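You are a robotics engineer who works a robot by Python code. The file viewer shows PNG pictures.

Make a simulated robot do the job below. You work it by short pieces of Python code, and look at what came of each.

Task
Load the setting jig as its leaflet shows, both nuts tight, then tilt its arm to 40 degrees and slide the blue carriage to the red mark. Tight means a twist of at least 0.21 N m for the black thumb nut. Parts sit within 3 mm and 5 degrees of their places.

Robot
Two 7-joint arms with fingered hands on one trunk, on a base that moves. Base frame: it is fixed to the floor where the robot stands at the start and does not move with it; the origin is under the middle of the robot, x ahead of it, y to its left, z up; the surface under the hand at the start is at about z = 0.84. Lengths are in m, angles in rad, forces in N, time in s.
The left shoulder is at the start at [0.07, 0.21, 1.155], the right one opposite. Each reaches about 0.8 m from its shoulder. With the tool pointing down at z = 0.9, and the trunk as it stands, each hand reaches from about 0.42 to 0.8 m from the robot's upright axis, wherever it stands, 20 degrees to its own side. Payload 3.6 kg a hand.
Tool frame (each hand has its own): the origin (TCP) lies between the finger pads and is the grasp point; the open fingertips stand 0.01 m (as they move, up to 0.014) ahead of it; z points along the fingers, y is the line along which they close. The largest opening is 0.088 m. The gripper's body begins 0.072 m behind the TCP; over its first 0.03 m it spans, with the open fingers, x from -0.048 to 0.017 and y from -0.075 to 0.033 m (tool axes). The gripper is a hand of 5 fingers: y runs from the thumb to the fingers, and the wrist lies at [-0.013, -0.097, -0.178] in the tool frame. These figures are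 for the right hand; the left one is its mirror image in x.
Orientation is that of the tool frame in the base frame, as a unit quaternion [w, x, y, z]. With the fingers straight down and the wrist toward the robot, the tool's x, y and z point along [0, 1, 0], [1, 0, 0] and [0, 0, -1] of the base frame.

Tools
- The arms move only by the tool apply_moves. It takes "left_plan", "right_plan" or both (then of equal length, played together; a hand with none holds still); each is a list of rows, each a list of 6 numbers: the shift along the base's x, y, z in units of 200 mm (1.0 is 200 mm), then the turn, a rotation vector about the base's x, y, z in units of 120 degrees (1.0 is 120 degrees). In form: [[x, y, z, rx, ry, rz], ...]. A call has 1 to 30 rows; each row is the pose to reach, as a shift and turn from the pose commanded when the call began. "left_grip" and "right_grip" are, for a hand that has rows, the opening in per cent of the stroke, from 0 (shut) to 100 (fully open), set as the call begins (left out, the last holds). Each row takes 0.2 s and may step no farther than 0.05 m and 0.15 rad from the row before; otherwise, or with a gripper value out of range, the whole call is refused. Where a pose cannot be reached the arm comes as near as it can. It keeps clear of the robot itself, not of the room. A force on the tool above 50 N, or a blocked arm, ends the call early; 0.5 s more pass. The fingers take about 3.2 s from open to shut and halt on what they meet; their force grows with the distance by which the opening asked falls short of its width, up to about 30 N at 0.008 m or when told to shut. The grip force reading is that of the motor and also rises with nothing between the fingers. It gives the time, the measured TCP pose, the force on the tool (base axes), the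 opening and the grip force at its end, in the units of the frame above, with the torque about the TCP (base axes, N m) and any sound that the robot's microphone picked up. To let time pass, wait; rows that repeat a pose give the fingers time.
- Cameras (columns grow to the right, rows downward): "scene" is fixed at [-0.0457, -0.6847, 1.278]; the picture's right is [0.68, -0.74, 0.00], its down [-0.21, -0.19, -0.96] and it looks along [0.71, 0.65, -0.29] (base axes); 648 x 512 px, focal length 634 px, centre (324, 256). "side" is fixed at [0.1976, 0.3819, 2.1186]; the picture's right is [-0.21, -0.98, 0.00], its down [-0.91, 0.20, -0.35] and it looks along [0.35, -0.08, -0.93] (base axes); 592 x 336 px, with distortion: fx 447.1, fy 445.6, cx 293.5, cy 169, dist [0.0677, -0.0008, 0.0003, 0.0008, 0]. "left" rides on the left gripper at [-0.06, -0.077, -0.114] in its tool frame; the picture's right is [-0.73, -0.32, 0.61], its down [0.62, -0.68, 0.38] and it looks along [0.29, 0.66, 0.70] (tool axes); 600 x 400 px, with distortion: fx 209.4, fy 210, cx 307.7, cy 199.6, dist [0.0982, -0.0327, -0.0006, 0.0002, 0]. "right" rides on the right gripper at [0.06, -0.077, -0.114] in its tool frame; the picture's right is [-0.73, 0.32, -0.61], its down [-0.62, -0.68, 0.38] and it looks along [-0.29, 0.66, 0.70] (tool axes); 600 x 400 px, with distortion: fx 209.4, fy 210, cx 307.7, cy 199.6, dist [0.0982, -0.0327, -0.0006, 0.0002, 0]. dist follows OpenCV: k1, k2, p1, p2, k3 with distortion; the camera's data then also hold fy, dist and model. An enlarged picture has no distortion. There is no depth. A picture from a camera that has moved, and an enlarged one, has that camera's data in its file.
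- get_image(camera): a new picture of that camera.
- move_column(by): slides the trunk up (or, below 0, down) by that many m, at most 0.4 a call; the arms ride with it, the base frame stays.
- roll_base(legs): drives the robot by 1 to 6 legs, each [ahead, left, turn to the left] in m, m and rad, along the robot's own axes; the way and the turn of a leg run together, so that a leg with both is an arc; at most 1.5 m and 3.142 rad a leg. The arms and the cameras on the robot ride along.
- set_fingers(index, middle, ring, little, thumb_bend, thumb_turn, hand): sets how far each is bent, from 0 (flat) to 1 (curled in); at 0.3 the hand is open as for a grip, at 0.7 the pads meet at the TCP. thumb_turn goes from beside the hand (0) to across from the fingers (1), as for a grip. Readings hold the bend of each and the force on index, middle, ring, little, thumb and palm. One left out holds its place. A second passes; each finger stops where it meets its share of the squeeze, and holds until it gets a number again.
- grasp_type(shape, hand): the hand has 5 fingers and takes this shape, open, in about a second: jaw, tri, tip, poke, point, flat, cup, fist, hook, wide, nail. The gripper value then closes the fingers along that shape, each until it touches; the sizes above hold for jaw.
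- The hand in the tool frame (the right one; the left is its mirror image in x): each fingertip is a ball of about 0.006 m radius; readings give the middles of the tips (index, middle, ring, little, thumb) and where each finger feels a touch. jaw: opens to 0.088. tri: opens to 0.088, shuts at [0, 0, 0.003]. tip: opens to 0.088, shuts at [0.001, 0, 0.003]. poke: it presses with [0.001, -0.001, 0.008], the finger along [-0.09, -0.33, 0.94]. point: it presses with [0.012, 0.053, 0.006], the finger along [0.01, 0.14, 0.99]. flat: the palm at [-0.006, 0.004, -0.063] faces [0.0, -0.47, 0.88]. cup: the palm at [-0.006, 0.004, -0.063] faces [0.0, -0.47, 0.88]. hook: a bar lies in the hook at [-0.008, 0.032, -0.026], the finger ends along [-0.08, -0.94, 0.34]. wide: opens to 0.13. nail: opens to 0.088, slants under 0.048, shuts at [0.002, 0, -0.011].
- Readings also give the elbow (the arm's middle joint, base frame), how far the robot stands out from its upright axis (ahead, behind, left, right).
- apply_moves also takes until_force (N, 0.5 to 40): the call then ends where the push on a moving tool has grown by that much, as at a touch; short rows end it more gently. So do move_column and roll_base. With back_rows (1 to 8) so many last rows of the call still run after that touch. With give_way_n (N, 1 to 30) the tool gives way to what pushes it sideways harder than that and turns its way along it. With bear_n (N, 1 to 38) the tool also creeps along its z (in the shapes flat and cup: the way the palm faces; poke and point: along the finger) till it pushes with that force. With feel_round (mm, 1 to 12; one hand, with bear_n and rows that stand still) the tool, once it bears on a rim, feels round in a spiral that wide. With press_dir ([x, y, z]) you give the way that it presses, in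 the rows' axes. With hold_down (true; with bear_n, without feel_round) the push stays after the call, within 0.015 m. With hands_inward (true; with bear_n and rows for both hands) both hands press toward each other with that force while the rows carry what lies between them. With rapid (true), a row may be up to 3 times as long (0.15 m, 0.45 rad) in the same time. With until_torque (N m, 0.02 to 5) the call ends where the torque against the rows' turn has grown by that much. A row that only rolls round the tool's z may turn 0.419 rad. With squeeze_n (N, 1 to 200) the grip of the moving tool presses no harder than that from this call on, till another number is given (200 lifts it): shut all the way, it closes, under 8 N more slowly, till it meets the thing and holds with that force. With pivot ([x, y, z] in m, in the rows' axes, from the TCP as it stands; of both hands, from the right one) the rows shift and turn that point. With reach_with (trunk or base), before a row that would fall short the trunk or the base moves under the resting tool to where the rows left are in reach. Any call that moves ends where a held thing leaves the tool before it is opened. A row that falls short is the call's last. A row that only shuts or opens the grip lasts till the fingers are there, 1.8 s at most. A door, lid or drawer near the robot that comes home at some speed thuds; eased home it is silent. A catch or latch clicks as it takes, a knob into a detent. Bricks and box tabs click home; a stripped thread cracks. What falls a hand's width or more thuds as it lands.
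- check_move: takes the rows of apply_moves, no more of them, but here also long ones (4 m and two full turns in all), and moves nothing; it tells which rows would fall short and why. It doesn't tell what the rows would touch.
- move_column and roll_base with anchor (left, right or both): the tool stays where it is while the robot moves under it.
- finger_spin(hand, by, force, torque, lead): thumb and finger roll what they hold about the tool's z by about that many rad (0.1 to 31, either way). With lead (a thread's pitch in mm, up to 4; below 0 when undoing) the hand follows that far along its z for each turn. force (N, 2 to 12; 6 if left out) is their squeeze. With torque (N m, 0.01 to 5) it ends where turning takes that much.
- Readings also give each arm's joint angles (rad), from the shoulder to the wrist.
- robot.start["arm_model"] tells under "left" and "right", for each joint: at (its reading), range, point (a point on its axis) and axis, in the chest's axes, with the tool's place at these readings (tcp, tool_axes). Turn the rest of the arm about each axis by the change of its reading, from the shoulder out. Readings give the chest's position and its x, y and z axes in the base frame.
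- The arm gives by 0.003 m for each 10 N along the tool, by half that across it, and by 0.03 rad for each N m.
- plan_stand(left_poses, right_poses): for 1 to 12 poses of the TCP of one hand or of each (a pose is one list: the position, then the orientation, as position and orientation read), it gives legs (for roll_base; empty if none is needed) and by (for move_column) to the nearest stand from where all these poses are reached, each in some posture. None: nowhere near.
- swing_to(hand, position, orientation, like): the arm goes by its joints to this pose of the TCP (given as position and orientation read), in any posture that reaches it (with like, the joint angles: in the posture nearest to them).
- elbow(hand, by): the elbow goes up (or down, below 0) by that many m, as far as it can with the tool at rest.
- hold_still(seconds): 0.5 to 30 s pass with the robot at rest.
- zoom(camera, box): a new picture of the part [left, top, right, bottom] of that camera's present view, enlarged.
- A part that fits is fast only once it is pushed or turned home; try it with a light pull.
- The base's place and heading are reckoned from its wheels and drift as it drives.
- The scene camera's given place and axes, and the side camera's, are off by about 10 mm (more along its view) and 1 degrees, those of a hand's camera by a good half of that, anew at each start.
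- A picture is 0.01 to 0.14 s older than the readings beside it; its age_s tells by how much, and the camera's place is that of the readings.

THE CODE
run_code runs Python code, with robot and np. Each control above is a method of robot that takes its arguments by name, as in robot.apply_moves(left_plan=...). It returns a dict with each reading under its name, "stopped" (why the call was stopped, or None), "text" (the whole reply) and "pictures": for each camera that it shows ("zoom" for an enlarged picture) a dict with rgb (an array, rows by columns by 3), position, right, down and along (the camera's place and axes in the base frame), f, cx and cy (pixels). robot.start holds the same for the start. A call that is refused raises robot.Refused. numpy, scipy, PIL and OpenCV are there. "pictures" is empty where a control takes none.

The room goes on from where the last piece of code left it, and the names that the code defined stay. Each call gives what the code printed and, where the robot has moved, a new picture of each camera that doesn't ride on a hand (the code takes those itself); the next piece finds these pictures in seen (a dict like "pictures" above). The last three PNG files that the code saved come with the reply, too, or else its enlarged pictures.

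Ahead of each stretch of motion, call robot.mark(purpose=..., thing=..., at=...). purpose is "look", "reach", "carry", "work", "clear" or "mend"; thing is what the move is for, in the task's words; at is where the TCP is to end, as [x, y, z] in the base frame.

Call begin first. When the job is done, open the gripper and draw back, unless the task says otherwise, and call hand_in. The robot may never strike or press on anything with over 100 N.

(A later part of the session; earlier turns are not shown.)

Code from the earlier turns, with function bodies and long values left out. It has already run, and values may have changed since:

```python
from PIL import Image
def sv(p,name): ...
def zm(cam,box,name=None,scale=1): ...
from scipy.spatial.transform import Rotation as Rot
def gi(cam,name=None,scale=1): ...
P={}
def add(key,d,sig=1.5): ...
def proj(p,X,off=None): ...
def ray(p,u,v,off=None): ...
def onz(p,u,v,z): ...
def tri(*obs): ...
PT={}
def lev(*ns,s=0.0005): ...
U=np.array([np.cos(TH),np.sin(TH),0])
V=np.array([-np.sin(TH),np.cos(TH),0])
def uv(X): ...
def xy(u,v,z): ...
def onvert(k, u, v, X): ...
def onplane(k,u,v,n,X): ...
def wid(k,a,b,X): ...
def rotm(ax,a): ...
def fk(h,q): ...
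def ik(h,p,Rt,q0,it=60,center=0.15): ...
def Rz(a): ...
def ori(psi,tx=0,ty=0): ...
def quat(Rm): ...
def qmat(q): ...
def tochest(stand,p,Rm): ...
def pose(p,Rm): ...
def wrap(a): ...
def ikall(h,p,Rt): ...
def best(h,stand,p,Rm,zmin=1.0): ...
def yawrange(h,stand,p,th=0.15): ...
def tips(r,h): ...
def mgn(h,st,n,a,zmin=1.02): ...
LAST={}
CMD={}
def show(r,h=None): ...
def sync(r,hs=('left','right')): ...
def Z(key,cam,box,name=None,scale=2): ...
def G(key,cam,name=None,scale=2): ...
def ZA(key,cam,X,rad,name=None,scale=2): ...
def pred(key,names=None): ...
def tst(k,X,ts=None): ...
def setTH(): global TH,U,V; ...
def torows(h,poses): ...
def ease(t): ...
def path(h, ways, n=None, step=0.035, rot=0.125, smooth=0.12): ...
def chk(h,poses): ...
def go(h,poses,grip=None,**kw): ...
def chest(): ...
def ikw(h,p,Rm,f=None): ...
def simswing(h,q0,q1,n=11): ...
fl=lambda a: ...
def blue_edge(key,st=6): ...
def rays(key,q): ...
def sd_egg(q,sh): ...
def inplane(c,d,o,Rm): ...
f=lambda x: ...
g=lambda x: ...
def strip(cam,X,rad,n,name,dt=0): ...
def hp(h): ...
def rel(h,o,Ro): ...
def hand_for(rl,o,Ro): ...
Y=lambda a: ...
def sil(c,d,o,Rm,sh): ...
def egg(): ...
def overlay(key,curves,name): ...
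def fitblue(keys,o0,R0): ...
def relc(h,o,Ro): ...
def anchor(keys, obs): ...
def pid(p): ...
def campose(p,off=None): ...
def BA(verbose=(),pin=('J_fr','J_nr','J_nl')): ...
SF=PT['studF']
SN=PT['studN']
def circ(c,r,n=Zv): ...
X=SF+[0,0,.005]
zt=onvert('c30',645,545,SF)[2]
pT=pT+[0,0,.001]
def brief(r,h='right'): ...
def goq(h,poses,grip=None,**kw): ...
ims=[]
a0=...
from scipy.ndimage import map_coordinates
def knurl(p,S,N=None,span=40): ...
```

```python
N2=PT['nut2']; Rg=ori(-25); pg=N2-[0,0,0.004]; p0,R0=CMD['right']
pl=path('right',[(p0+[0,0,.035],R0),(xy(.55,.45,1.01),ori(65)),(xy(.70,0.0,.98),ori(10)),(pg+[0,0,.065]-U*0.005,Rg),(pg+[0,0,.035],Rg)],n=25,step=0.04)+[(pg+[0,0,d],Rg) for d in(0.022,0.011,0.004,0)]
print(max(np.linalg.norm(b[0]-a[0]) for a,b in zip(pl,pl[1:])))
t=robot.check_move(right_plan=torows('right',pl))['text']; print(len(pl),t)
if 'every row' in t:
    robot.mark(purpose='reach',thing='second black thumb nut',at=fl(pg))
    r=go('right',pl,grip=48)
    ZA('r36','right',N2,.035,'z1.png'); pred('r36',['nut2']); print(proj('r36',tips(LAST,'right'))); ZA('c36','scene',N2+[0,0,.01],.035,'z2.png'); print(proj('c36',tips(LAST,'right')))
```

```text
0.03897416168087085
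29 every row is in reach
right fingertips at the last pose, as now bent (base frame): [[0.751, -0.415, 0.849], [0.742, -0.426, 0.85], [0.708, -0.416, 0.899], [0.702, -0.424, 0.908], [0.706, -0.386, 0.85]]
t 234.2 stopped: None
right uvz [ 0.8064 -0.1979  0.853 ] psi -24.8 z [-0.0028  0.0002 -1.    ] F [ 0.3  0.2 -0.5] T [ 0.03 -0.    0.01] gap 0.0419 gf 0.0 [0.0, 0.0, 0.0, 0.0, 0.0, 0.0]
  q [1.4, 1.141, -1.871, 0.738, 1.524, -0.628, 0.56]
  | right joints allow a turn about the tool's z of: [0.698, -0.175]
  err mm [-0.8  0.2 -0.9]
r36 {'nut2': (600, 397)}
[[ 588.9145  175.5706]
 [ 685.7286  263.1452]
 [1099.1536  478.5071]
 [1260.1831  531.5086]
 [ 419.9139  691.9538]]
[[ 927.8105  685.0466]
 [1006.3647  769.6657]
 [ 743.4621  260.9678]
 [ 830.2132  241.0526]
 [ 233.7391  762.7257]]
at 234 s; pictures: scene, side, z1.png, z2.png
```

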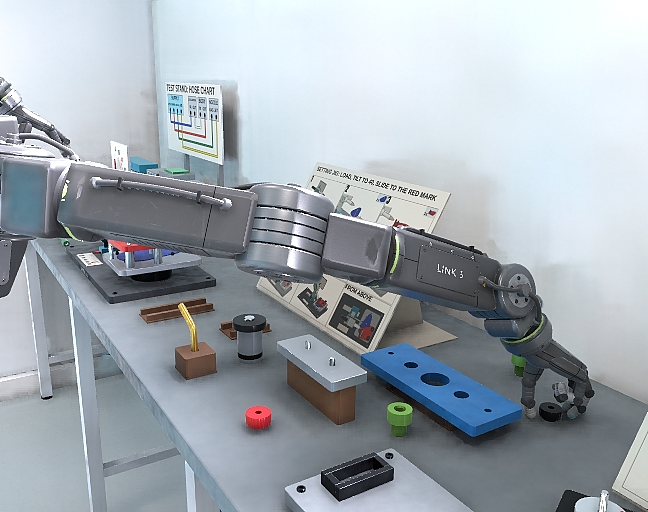

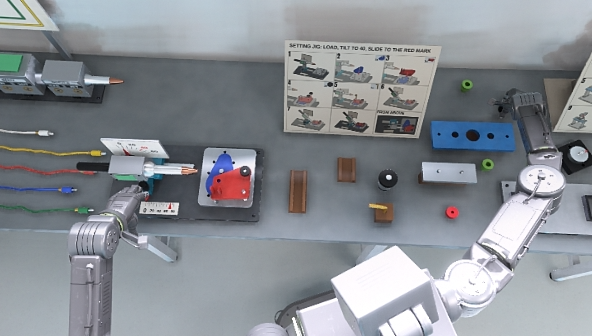

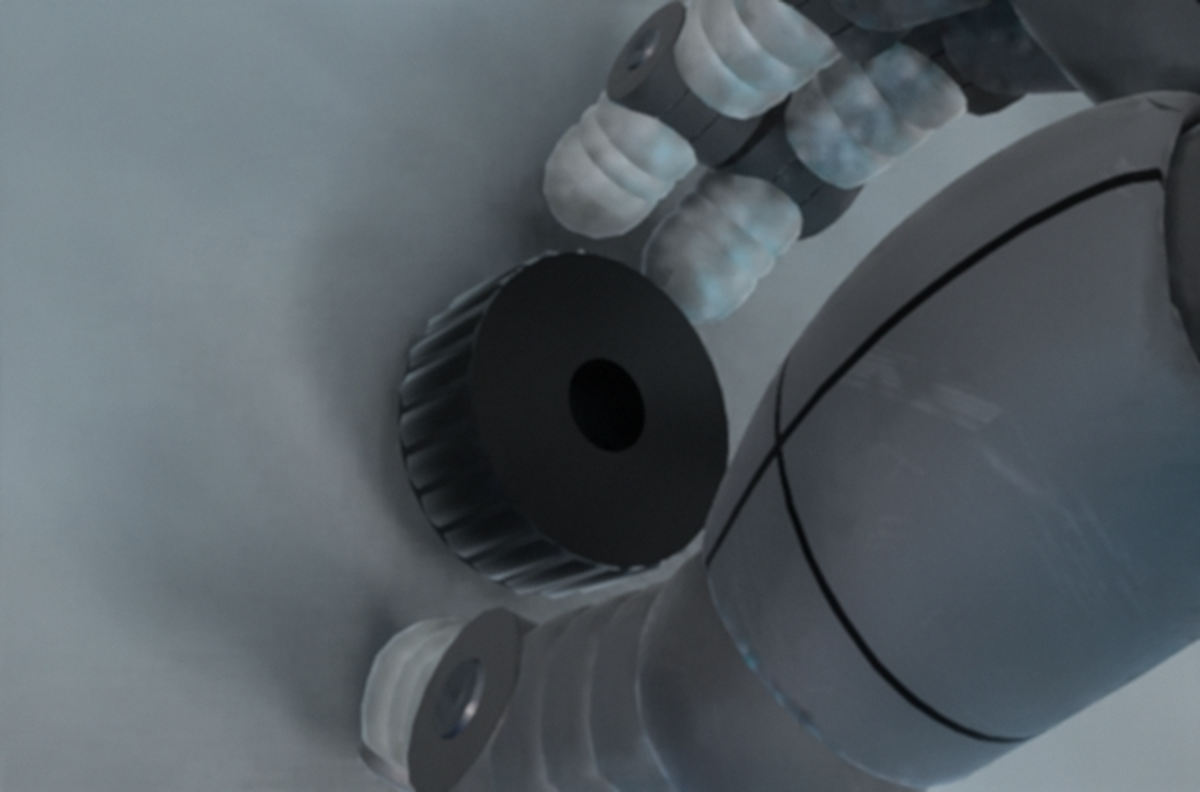

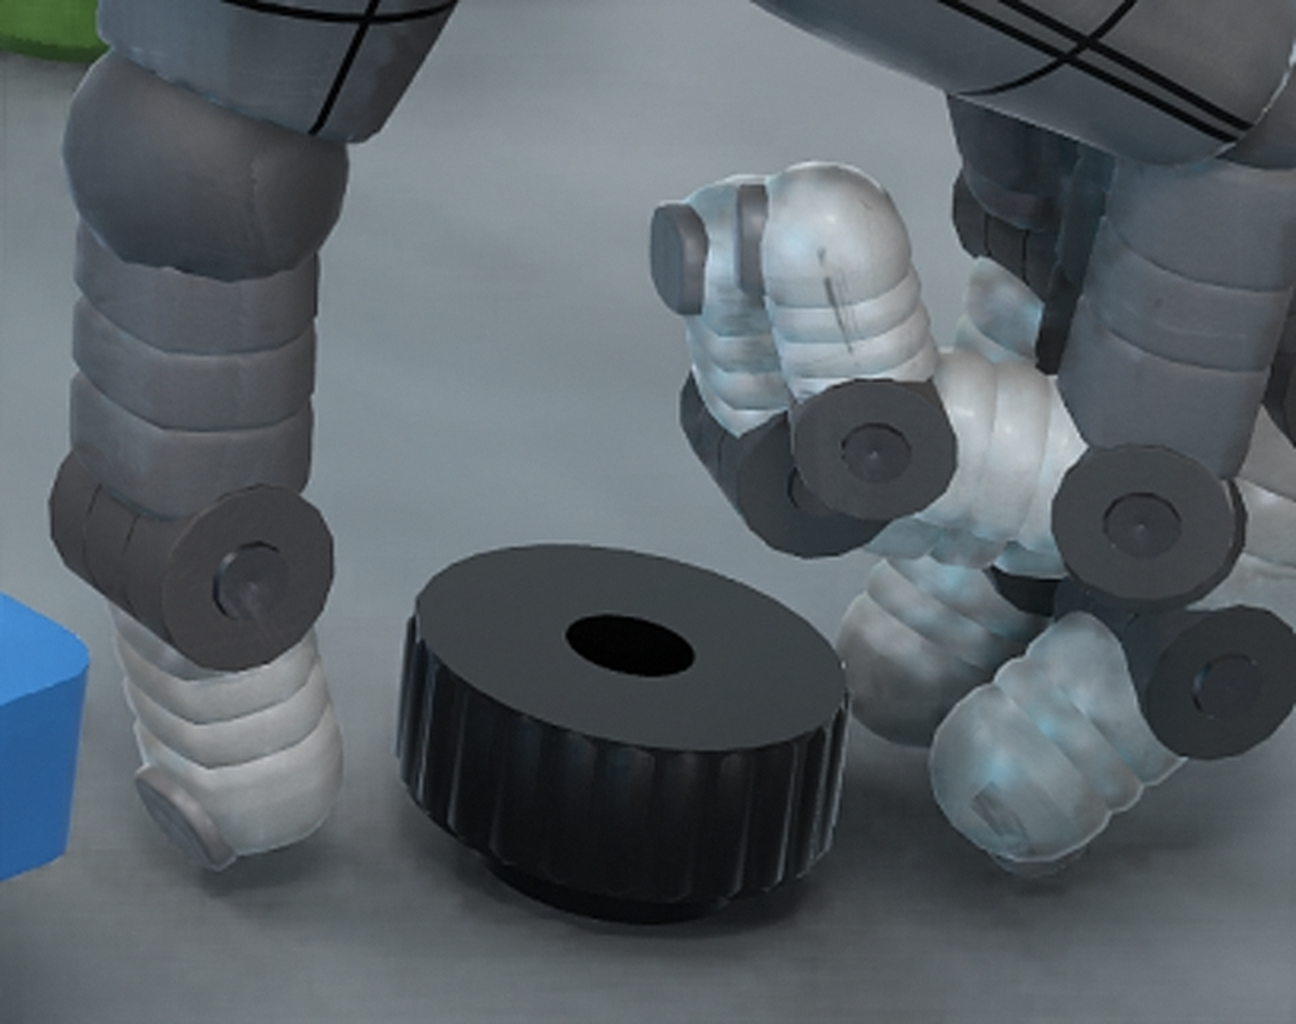

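```python
pg=pg-Rg[:,0]*0.001
r=goq('right',[(pg,Rg)]*8,grip=0,squeeze_n=9); print(r['right_finger_gap'])
ff=r['right_finger forces']
if r['right_finger_gap']>0.015 and min(ff[0],ff[1])>1.5:
    off=U*0.002+V*0.001
    pl=path('right',[(pg+[0,0,.05],Rg),(xy(.77,-.16,.955),ori(-15)),(xy(.66,.04,.985),ori(25)),(xy(.51,.40,1.005),ori(98)),(SN+off+[0,0,.034]-V*0.005,ori(125)),(SN+off+[0,0,.017],ori(125))],n=30,step=0.036)
    print(max(np.linalg.norm(b[0]-a[0]) for a,b in zip(pl,pl[1:])),max(Rot.from_matrix(b[1]@a[1].T).magnitude() for a,b in zip(pl,pl[1:])))
    t=robot.check_move(right_plan=torows('right',pl))['text']; print(len(pl),t)
    if 'every row' in t:
        robot.mark(purpose='carry',thing='second black thumb nut',at=fl(SN+[0,0,.004]))
        r=go('right',pl); X=SN+[0,0,.008]
        ZA('r37','right',X,.03,'z1.png'); ZA('c37','scene',X,.03,'z2.png'); ZA('s37','side',X,.035,'z3.png'); ZA('l37','left',X,.03)
        for kk in('r37','c37','s37'): pred(kk,['studF','studN'])
```

```text
t 236.9 psi -24.8 F [0.2 0.1 0.4] T [0.03, 0.0, 0.0] [4.3, 4.0, 0.0, 0.1, 7.6, 0.1] [[7.2, 14.0, 2.7], [-3.8, 13.4, 2.4], None, None, [0.8, -14.3, 2.7]]  []
0.0219
0.033450955659699626 0.10913745835322711
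30 every row is in reach
right fingertips at the last pose, as now bent (base frame): [[0.59, 0.454, 0.976], [0.605, 0.458, 0.976], [0.626, 0.442, 1.033], [0.635, 0.446, 1.038], [0.61, 0.423, 0.976]]
t 244.1 stopped: None
right uvz [0.4661 0.5848 0.9804] psi 124.9 z [ 0.001   0.0027 -1.    ] F [ 0.3 -0.7  0.7] T [-0.    0.01 -0.06] gap 0.022 gf 8.8 [4.5, 3.2, 0.0, 0.0, 6.9, 0.0]
  q [1.564, -0.009, -1.559, 1.15, 1.991, -1.084, -0.778]
  | right_touch: [[0.0059, 0.0134, 0.0035], [-0.0044, 0.0132, 0.0029], -, -, [0.0014, -0.0137, 0.0029]]
  | right joints allow a turn about the tool's z of: [2.094, -0.349]
  err mm [-0.5  1.   0.7]
r37 {'studN': (537, 423)}
c37 {'studN': (664, 631)}
s37 {'studN': (595, 353)}
at 244 s; pictures: scene, side, z1.png, z2.png, z3.png
```

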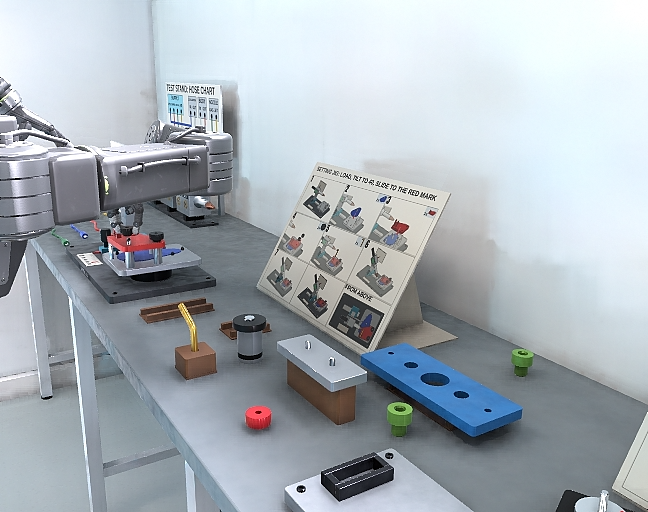

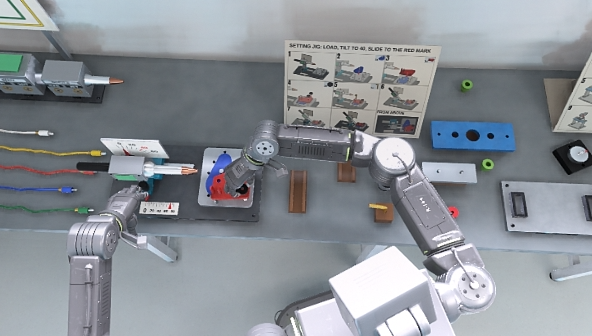

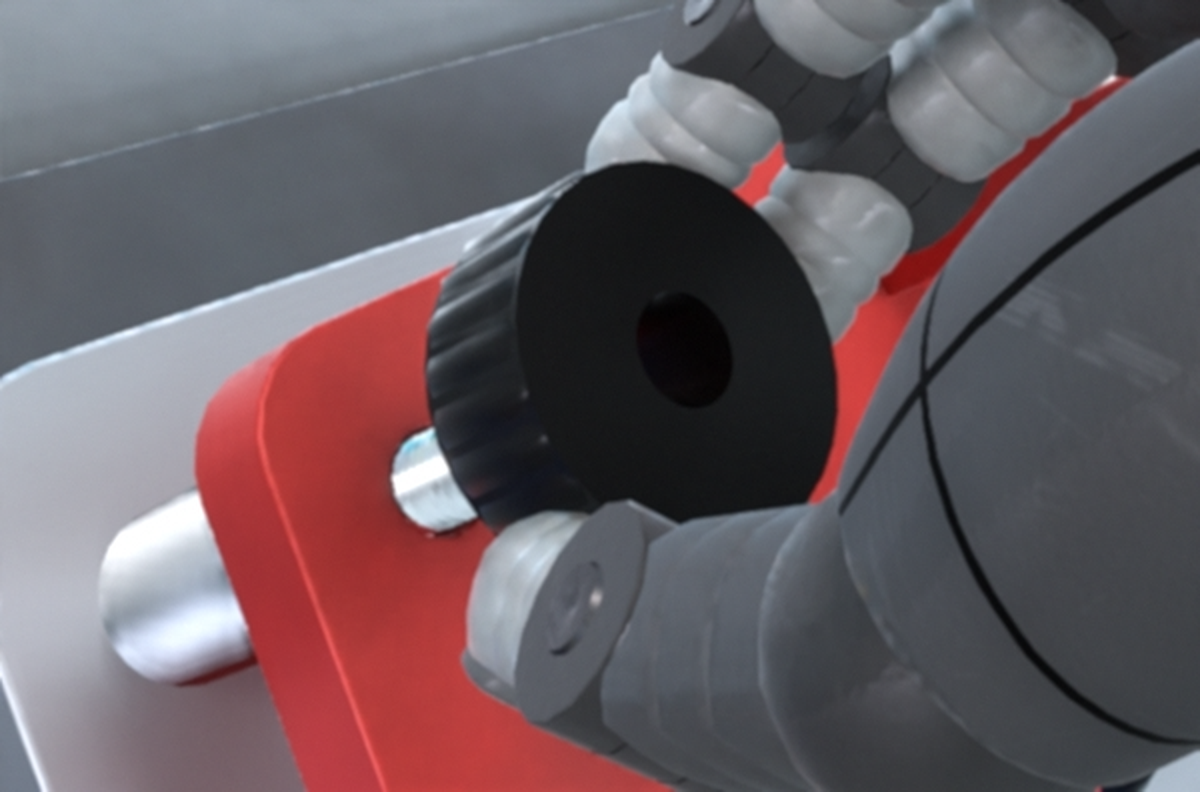

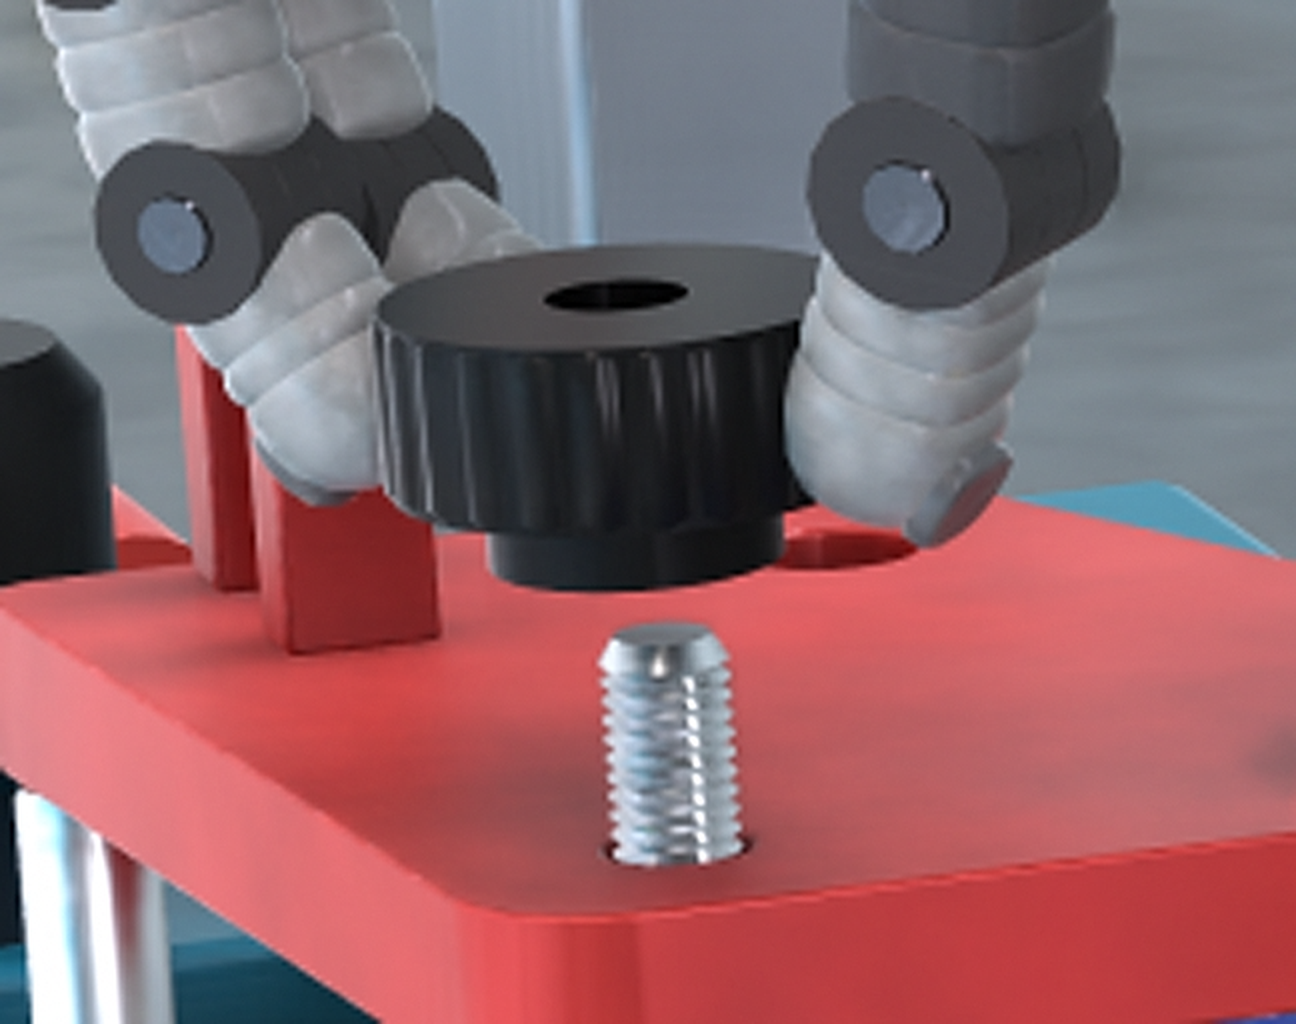

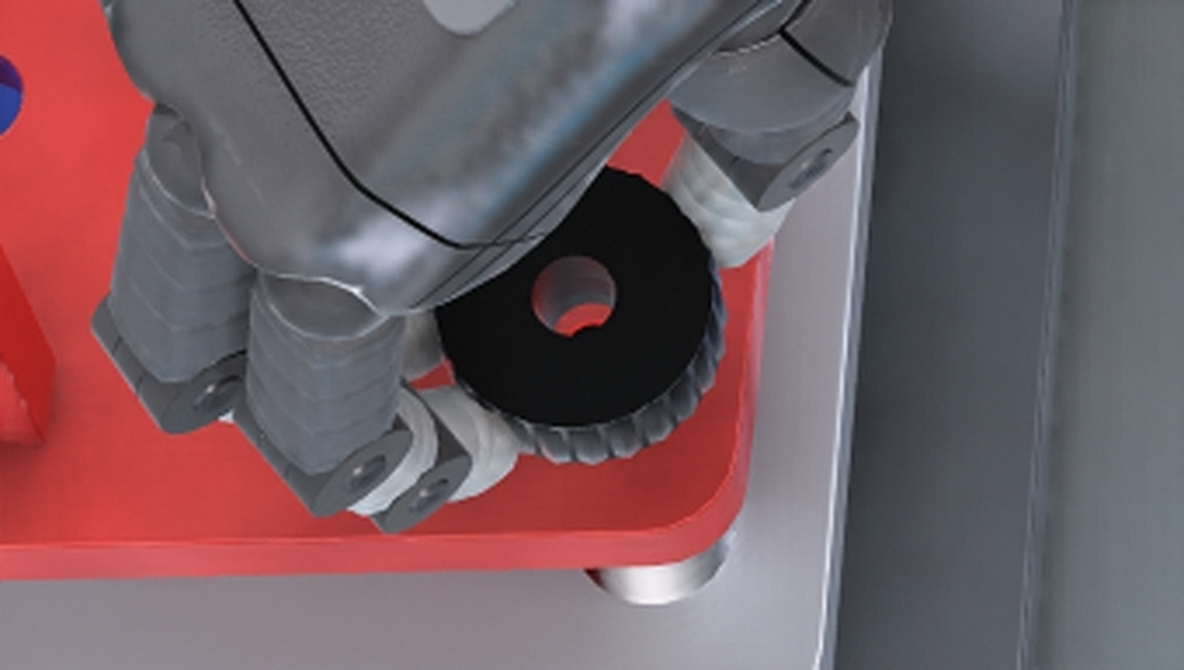

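```python
n1=tri(('c37',616,296),('s37',574,296)); e=n1-SN; print(uv(e))
p0,R0=CMD['right']; p1=p0-e*[1,1,0]; D=e[2]-0.0075
pl=[(p0+(p1-p0)*0.8-[0,0,.001],R0)]+[(p1-[0,0,d],R0) for d in list(np.arange(.0022,D-.002,.0015))+list(np.arange(D-.0015,D+.004,.001))]
r=go('right',pl,until_force=2.5); X=SN+[0,0,.005]
ZA('c38','scene',X,.03,'z1.png'); ZA('s38','side',X,.035,'z2.png')
```

```text
[-0.0013 -0.0003  0.0221]
t 247.2 stopped: stopped in row 13 (right hand): the force on the tool changed by as much as was asked; the commanded pose now lies on the row's line, as far along as the tool got
right uvz [0.4681 0.5837 0.9656] psi 125.0 z [ 0.0018  0.0008 -1.    ] F [-1.2 -1.6  0.8] T [-0.01 -0.01  0.03] gap 0.0221 gf 8.7 [5.5, 3.2, 0.1, 0.0, 7.9, 0.0]
  q [1.532, -0.014, -1.562, 1.133, 1.976, -1.075, -0.798]
  | right_touch: [[0.0066, 0.0153, 0.0031], [-0.0032, 0.013, 0.0033], -, -, [0.0006, -0.0132, 0.0027]]
  | right joints allow a turn about the tool's z of: [2.269, -0.349]
  | stopped in row 13 (right hand): the force on the tool changed by as much as was asked; the commanded pose now lies on the row's line, as far along as the tool got
at 247 s; pictures: scene, side, z1.png, z2.png
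```

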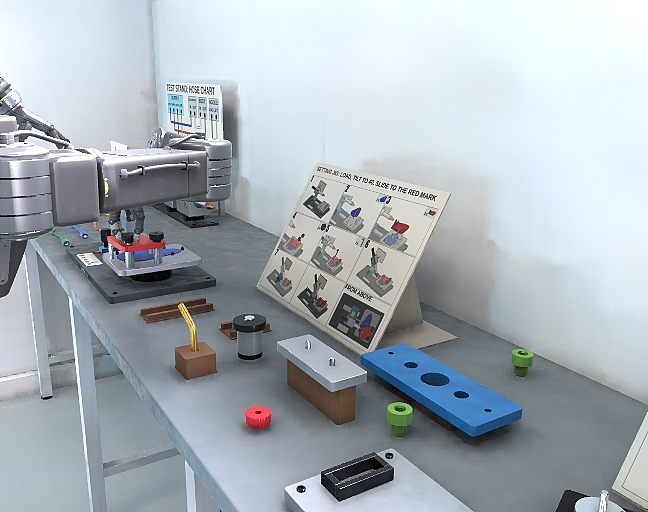

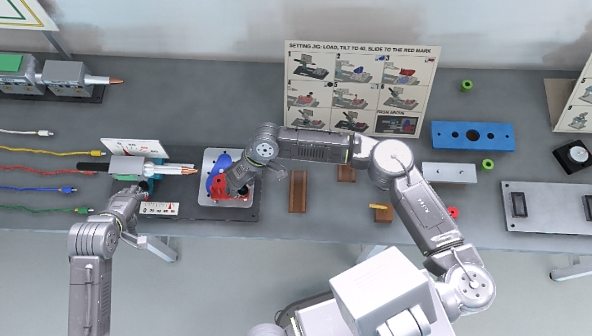

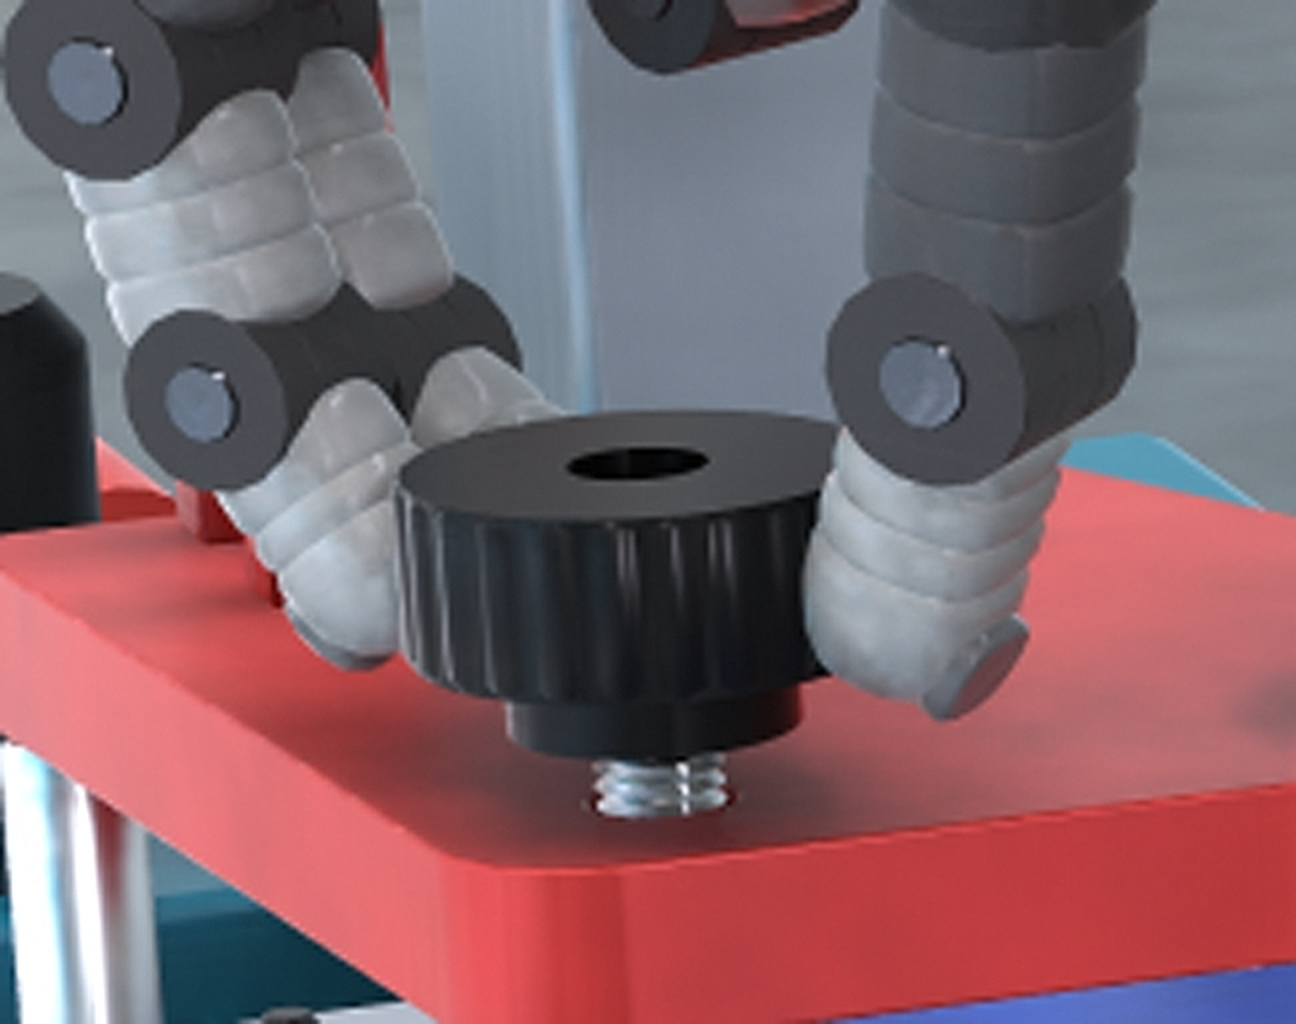

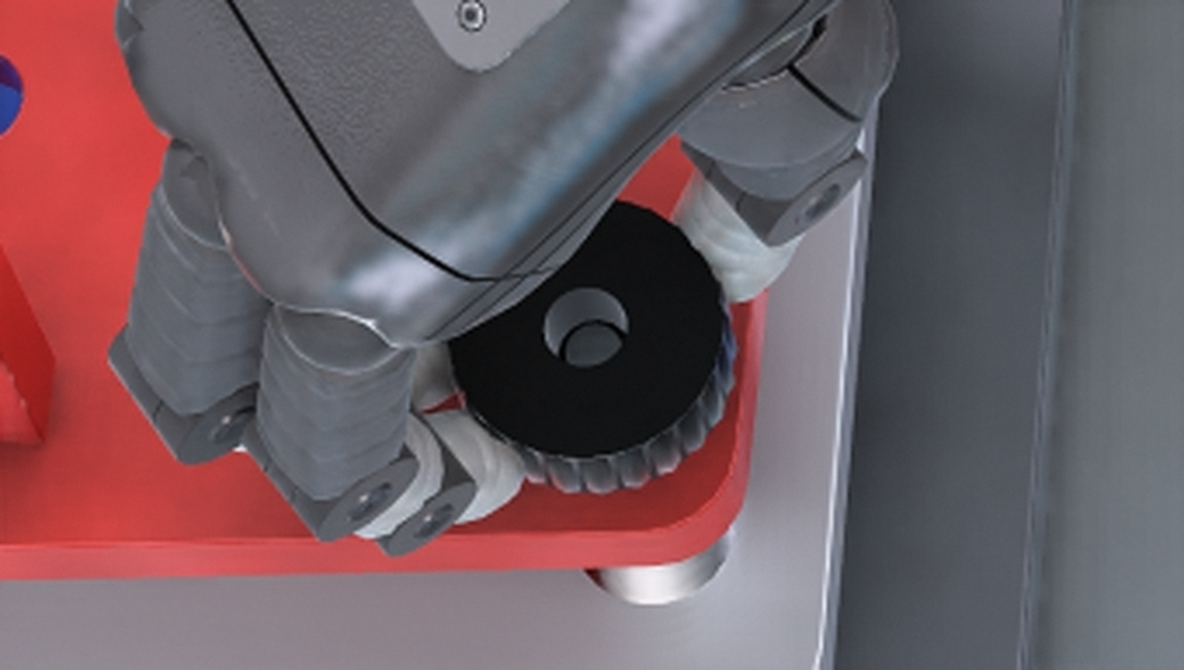

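```python
RN=ori(125); pN=np.r_[p1[:2],CMD['right'][0][2]]+RN[:,0]*0.0008
robot.mark(purpose='work',thing='second black thumb nut',at=fl(pN-[0,0,.005]))
r=goq('right',[CMD['right']]*3+[(pN+[0,0,.003],RN),(pN+[0,0,.012],RN),(pN+[0,0,.02],RN)],grip=45)
r=robot.grasp_type(shape='tip',hand='right'); brief(r)
r=go('right',[(pN+[0,0,d],RN) for d in(.019,.017,.014,.011,.008,.005,.002,0.0005,0)],grip=42)
r=robot.finger_spin(hand='right',by=18.5,force=6,torque=0.07,lead=1.5); show(r,'right'); sync(r,['right'])
ZA('c39','scene',X,.03,'z1.png'); ZA('s39','side',X,.035,'z2.png'); print(proj('c39',np.r_[SN[:2],zt]))
```

```text
t 249.9 psi 125.0 F [-0.3  0.6  0. ] T [0.0, 0.0, -0.02] [0.0, 0.1, 0.0, 0.1, 0.1, 0.0] []  []
t 250.8 psi 124.9 F [-0.4  0.4 -1.2] T [-0.03, -0.02, -0.01] [0.0, 0.0, 0.0, 0.0, 0.1, 0.0] []  []
t 252.8 stopped: None
right uvz [0.4684 0.5831 0.9657] psi 125.0 z [ 0.  0. -1.] F [ 0.4 -0.2  0.4] T [0.01 0.01 0.  ] gap 0.0367 gf 0.0 [0.1, 0.1, 0.0, 0.1, 0.0, 0.0]
  q [1.525, -0.01, -1.548, 1.141, 1.958, -1.08, -0.787]
  | right joints allow a turn about the tool's z of: [2.269, -0.349]
  err mm [ 1.1 -0.5  0.1]
t 308.7 stopped: None
right uvz [0.468  0.5845 0.962 ] psi 125.0 z [-0.0018 -0.0008 -1.    ] F [-0.5 -0.4  0. ] T [0.02 0.01 0.01] gap 0.028 gf 0.0 [0.1, 0.1, 0.1, 0.1, 0.0, 0.1]
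  q [1.517, -0.014, -1.55, 1.134, 1.955, -1.079, -0.794]
  | left_mean force: [0.18, 0.08, 0.02]
  | right_mean force: [0.43, 0.4, 0.18]
  | fingers rolled: 18.5
  | strokes: 27
[644.3487 539.9307]
at 309 s; pictures: scene, side, z1.png, z2.png
```

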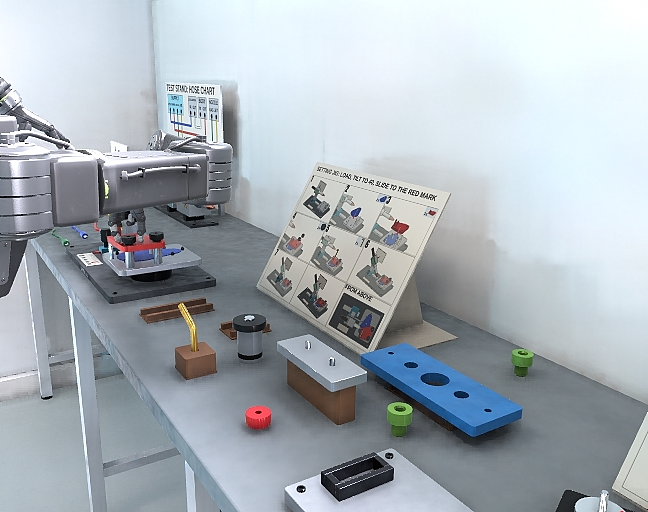

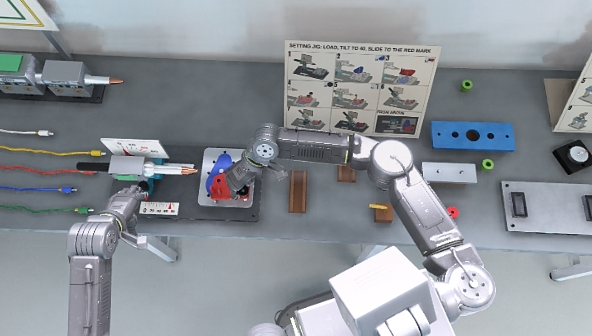

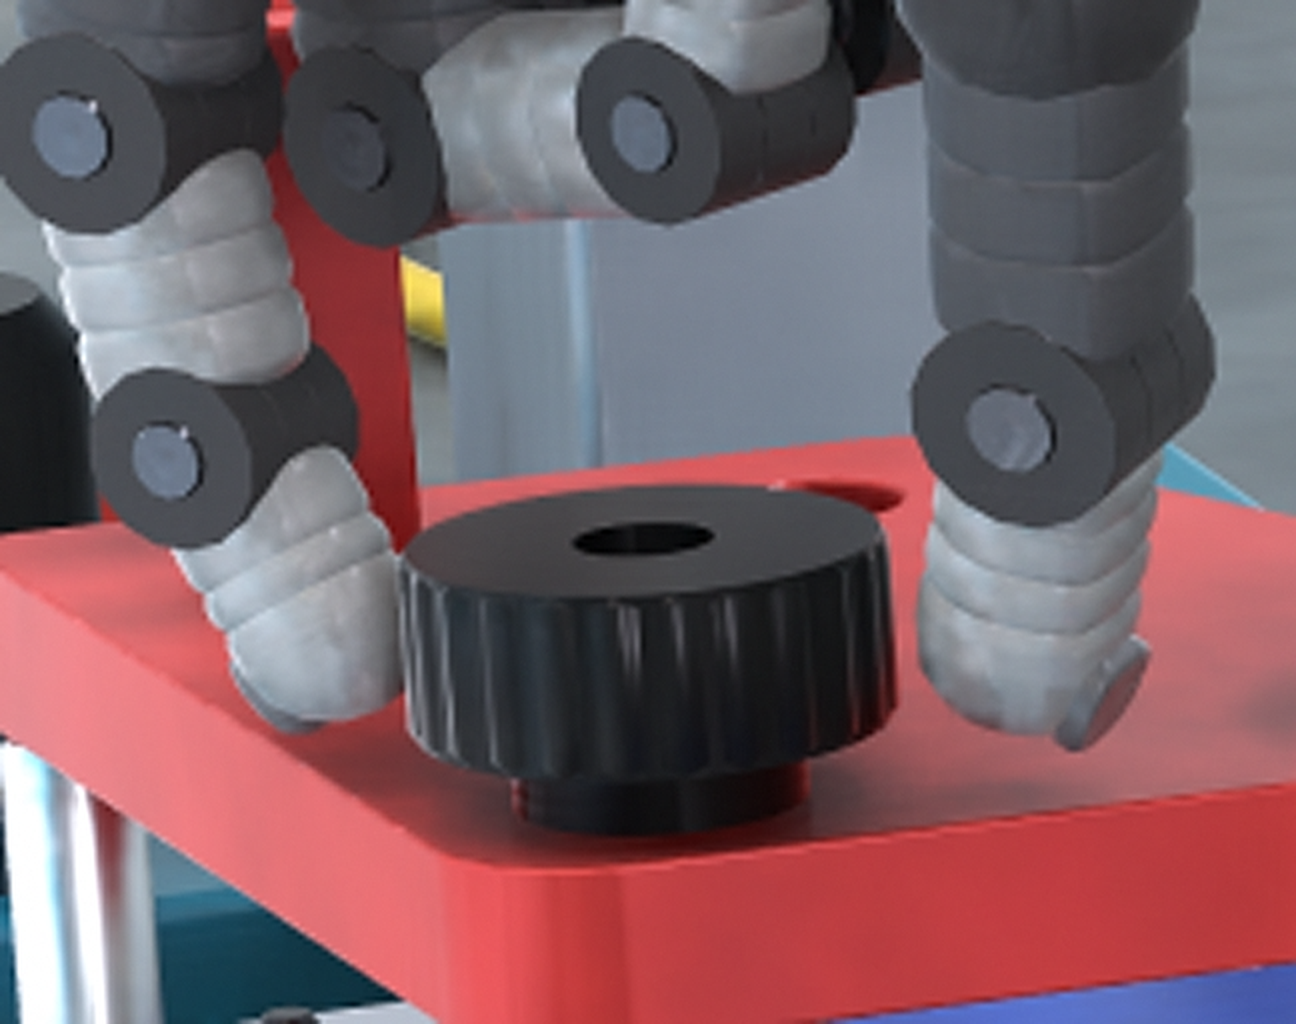

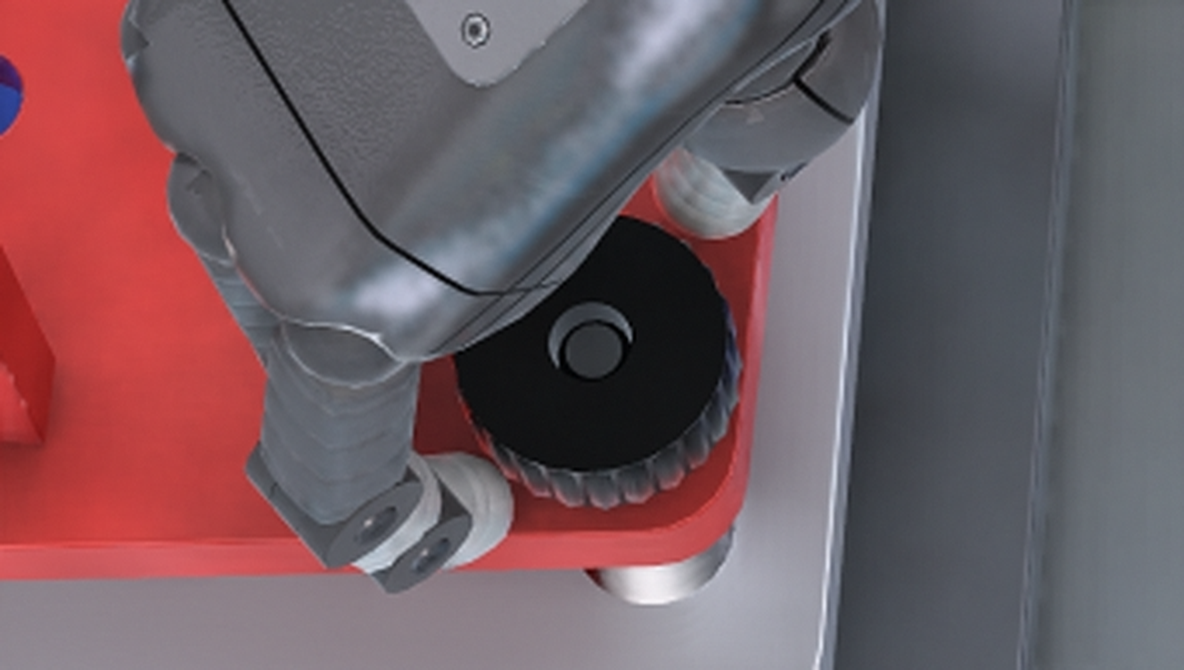

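```python
p0,R0=CMD['right']
def pc(a): return np.r_[SN[:2],zt-0.0035]+U*np.interp(a,[60,100,125],[.001,.0016,.0024])+V*0.0006
r=goq('right',[(pc(125)+[0,0,d],RN) for d in(0.001,.004,.012,.021)],grip=46)
r=robot.grasp_type(shape='tri',hand='right'); brief(r)
r=go('right',[(pc(125)+[0,0,d],RN) for d in(.02,.018,.015,.011,.008,.005,.002,0,0)],grip=42)
ZA('s40a','side',X,.035,'z1.png')
r=goq('right',[CMD['right']]*9,grip=0,squeeze_n=28)
print(knurl('s40a',SN,24),knurl(ZA('_s','side',X,.025),SN,24))
r=goq('right',[(pc(125-a),ori(125-a)) for a in np.arange(1.5,30.1,1.5)],until_torque=0.27)
print(knurl(ZA('s40','side',X,.025,'z2.png'),SN,24))
```

```text
t 310.1 psi 125.0 F [-0.1  0.2  0.3] T [0.02, 0.01, -0.01] [0.1, 0.0, 0.0, 0.0, 0.1, 0.0] []  []
t 311.0 psi 125.0 F [-0.4  0.9 -0.2] T [0.01, 0.0, -0.01] [0.0, 0.0, 0.0, 0.0, 0.0, 0.0] []  []
t 313.0 stopped: None
right uvz [0.4666 0.5826 0.9611] psi 125.0 z [-0.0018 -0.0008 -1.    ] F [0.1 0.  0.3] T [ 0.01 -0.04 -0.01] gap 0.037 gf 0.0 [0.1, 0.0, 0.0, 0.0, 0.0, 0.0]
  q [1.525, -0.007, -1.564, 1.147, 1.969, -1.068, -0.792]
  | right joints allow a turn about the tool's z of: [2.269, -0.349]
  err mm [-0.5 -0.8 -0.9]
t 315.7 psi 124.9 F [ 2.4  5.9 -0.7] T [0.09, -0.02, -0.05] [15.1, 22.8, 0.0, 0.0, 27.4, 0.0] [[8.9, 13.5, 2.6], [-3.3, 13.2, 4.4], None, None, [1.1, -12.6, 1.8]]  []
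-2.2 -5.3
t 320.3 psi 95.3 F [ 8.6  1.7 -0.2] T [0.06, -0.02, -0.04] [16.9, 11.7, 0.1, 0.1, 26.2, 0.0] [[0.3, 14.5, 2.7], [-8.2, 9.1, 1.8], None, None, [-0.1, -12.6, 2.2]]  []
-7.4
at 320 s; pictures: scene, side, z1.png, z2.png
```

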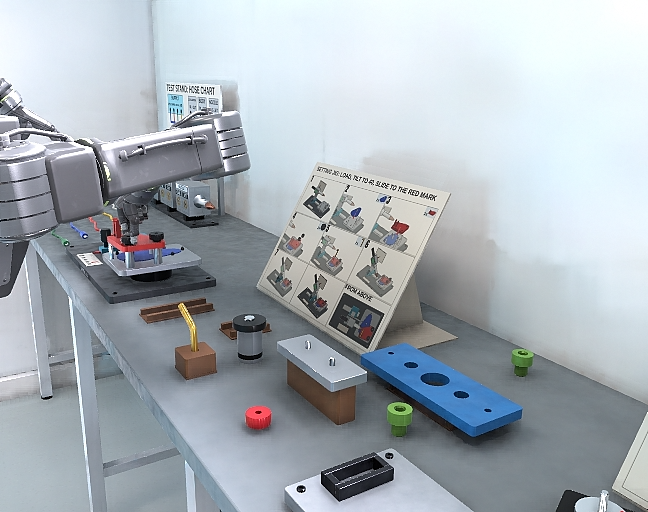

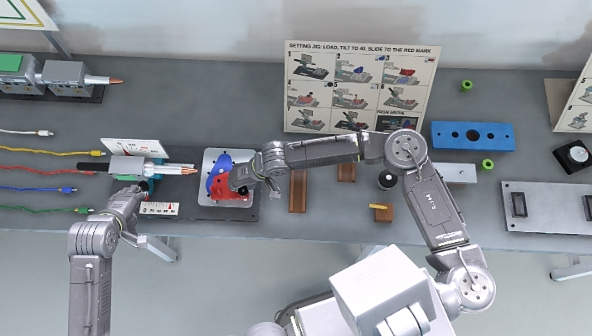

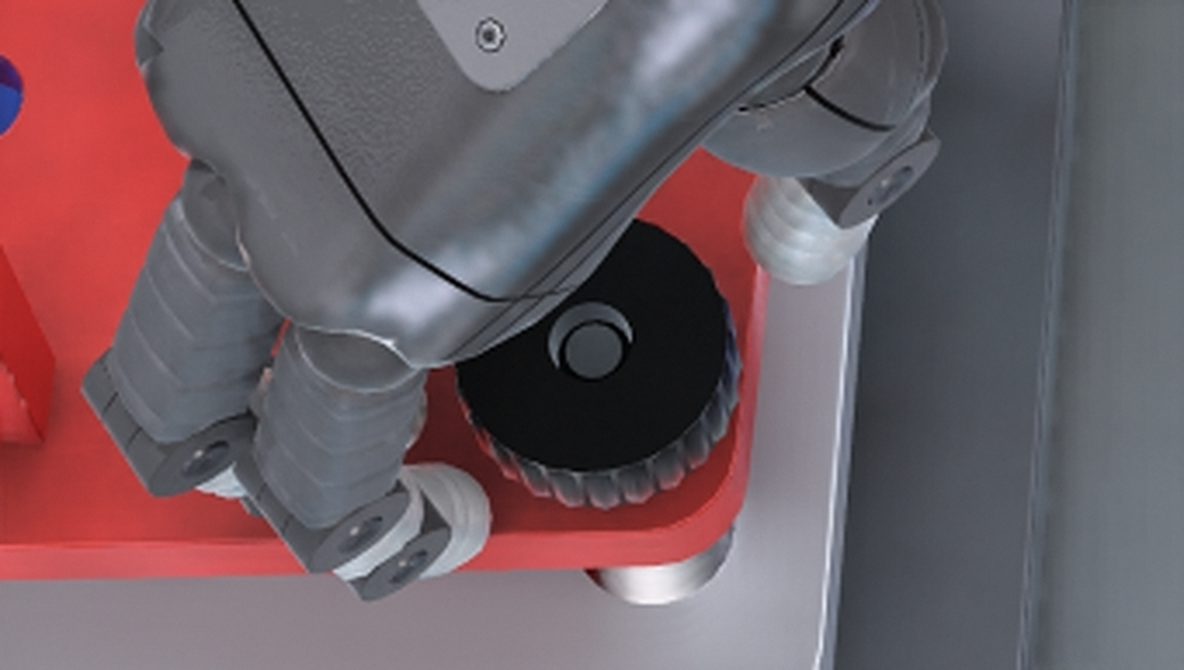

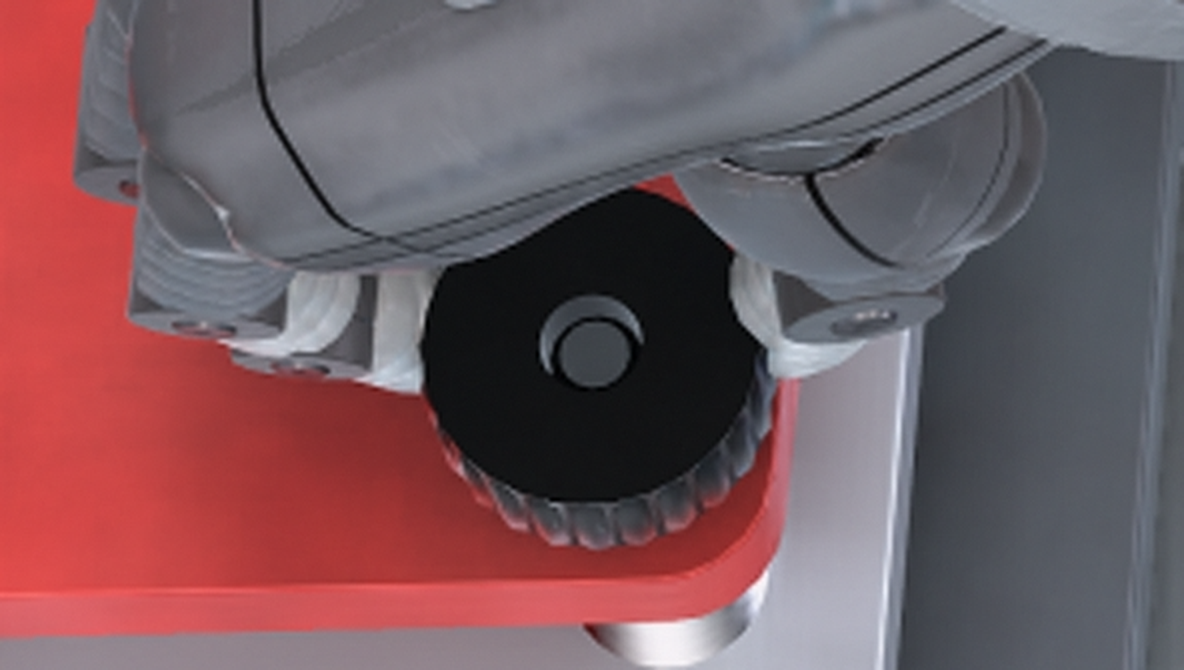

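```python
import inspect
print(CMD['right'], uv(CMD['right'][0]))
print([ (a,uv(pc(a))) for a in (125,95,65,35)])
print(LAST.keys())
```

```text
(array([0.6035, 0.4398, 0.962 ]), array([[-0.9839,  0.1786,  0.    ],
       [ 0.1786,  0.9839,  0.    ],
       [ 0.    ,  0.    , -1.    ]])) [0.4662 0.5834 0.962 ]
[(125, array([0.467 , 0.5834, 0.962 ])), (95, array([0.4662, 0.5834, 0.962 ])), (65, array([0.4657, 0.5834, 0.962 ])), (35, array([0.4656, 0.5834, 0.962 ]))]
dict_keys(['stopped', 'text', 'time', 'left_position', 'left_orientation', 'left_contact_force', 'left_wrist_torque', 'left_finger_gap', 'left_finger_force', 'left_shape', 'left_bend', 'left_finger forces', 'left_fingertips', 'left_joint angles', 'left_elbow', 'right_position', 'right_orientation', 'right_contact_force', 'right_wrist_torque', 'right_finger_gap', 'right_finger_force', 'right_shape', 'right_bend', 'right_finger forces', 'right_fingertips', 'right_joint angles', 'right_elbow', 'trunk travel left (down, up)', 'robot x, y, heading', 'stands out', 'chest position', 'chest axes', 'pictures', "left joints allow a turn about the tool's z of", 'left_mean force', 'right_mean force', 'stopped in row 1 (left hand)', 'left_touch', 'stopped in row 4 (left hand)', "right joints allow a turn about the tool's z of", 'right_touch', 'stopped in row 7 (right hand)', 'fingers rolled', 'strokes', 'stopped in row 13 (right hand)'])
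at 320 s; pictures: none, as the robot has not moved
```

```python
robot.mark(purpose='work',thing='black thumb nut (near)',at=list(map(float,pc(60))))
k=ZA('kn','scene',SN+[0,0,.005],0.03); print('knurl',knurl(k,SN,24))
a=95
while a>60:
    a-=4
    r=goq('right',[(pc(a),ori(a))])
    k=ZA('kn','scene',SN+[0,0,.005],0.03); print('  a',a,'knurl',knurl(k,SN,24))
    if r['right_wrist_torque'][2]>0.17 or r['stopped']: break
ZA('kn','scene',SN+[0,0,.005],0.05,'a.png');
```

```text
knurl 2.1
t 321.1 psi 90.9 F [ 7.9  9.6 -0.7] T [0.03, 0.05, -0.05] [11.4, 9.5, 0.0, 0.0, 17.8, 0.0] [[5.5, 10.5, 2.3], [-7.9, 7.3, 1.3], None, None, [-9.1, 1.9, -2.1]]  []
  a 91 knurl -0.5
t 321.9 psi 86.9 F [10.7 15.8  0.2] T [0.07, -0.03, -0.05] [15.0, 16.1, 0.0, 0.1, 18.7, 0.1] [[3.3, 10.5, 3.0], [-7.7, 6.2, 2.4], None, None, [-8.0, 3.1, 0.5]]  []
  a 87 knurl -0.1
t 322.7 psi 82.9 F [11.3 17.9 -1.2] T [0.04, 0.01, -0.06] [12.9, 0.1, 0.0, 0.0, 23.1, 0.0] [[6.0, 8.1, 3.1], None, None, None, [-8.0, 4.8, 0.0]]  []
  a 83 knurl 2.3
t 324.5 psi 79.3 F [-4.2 13.4 -2.1] T [0.02, -0.01, -0.01] [11.8, 0.1, 0.0, 0.1, 0.0, 0.0] [[6.1, 3.1, 3.2], None, None, None, None] stopped in row 1 (right hand): the held thing left the tool; the commanded pose is now the measured one []
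  a 79 knurl -5.4
at 324 s; pictures: scene, side, a.png
```

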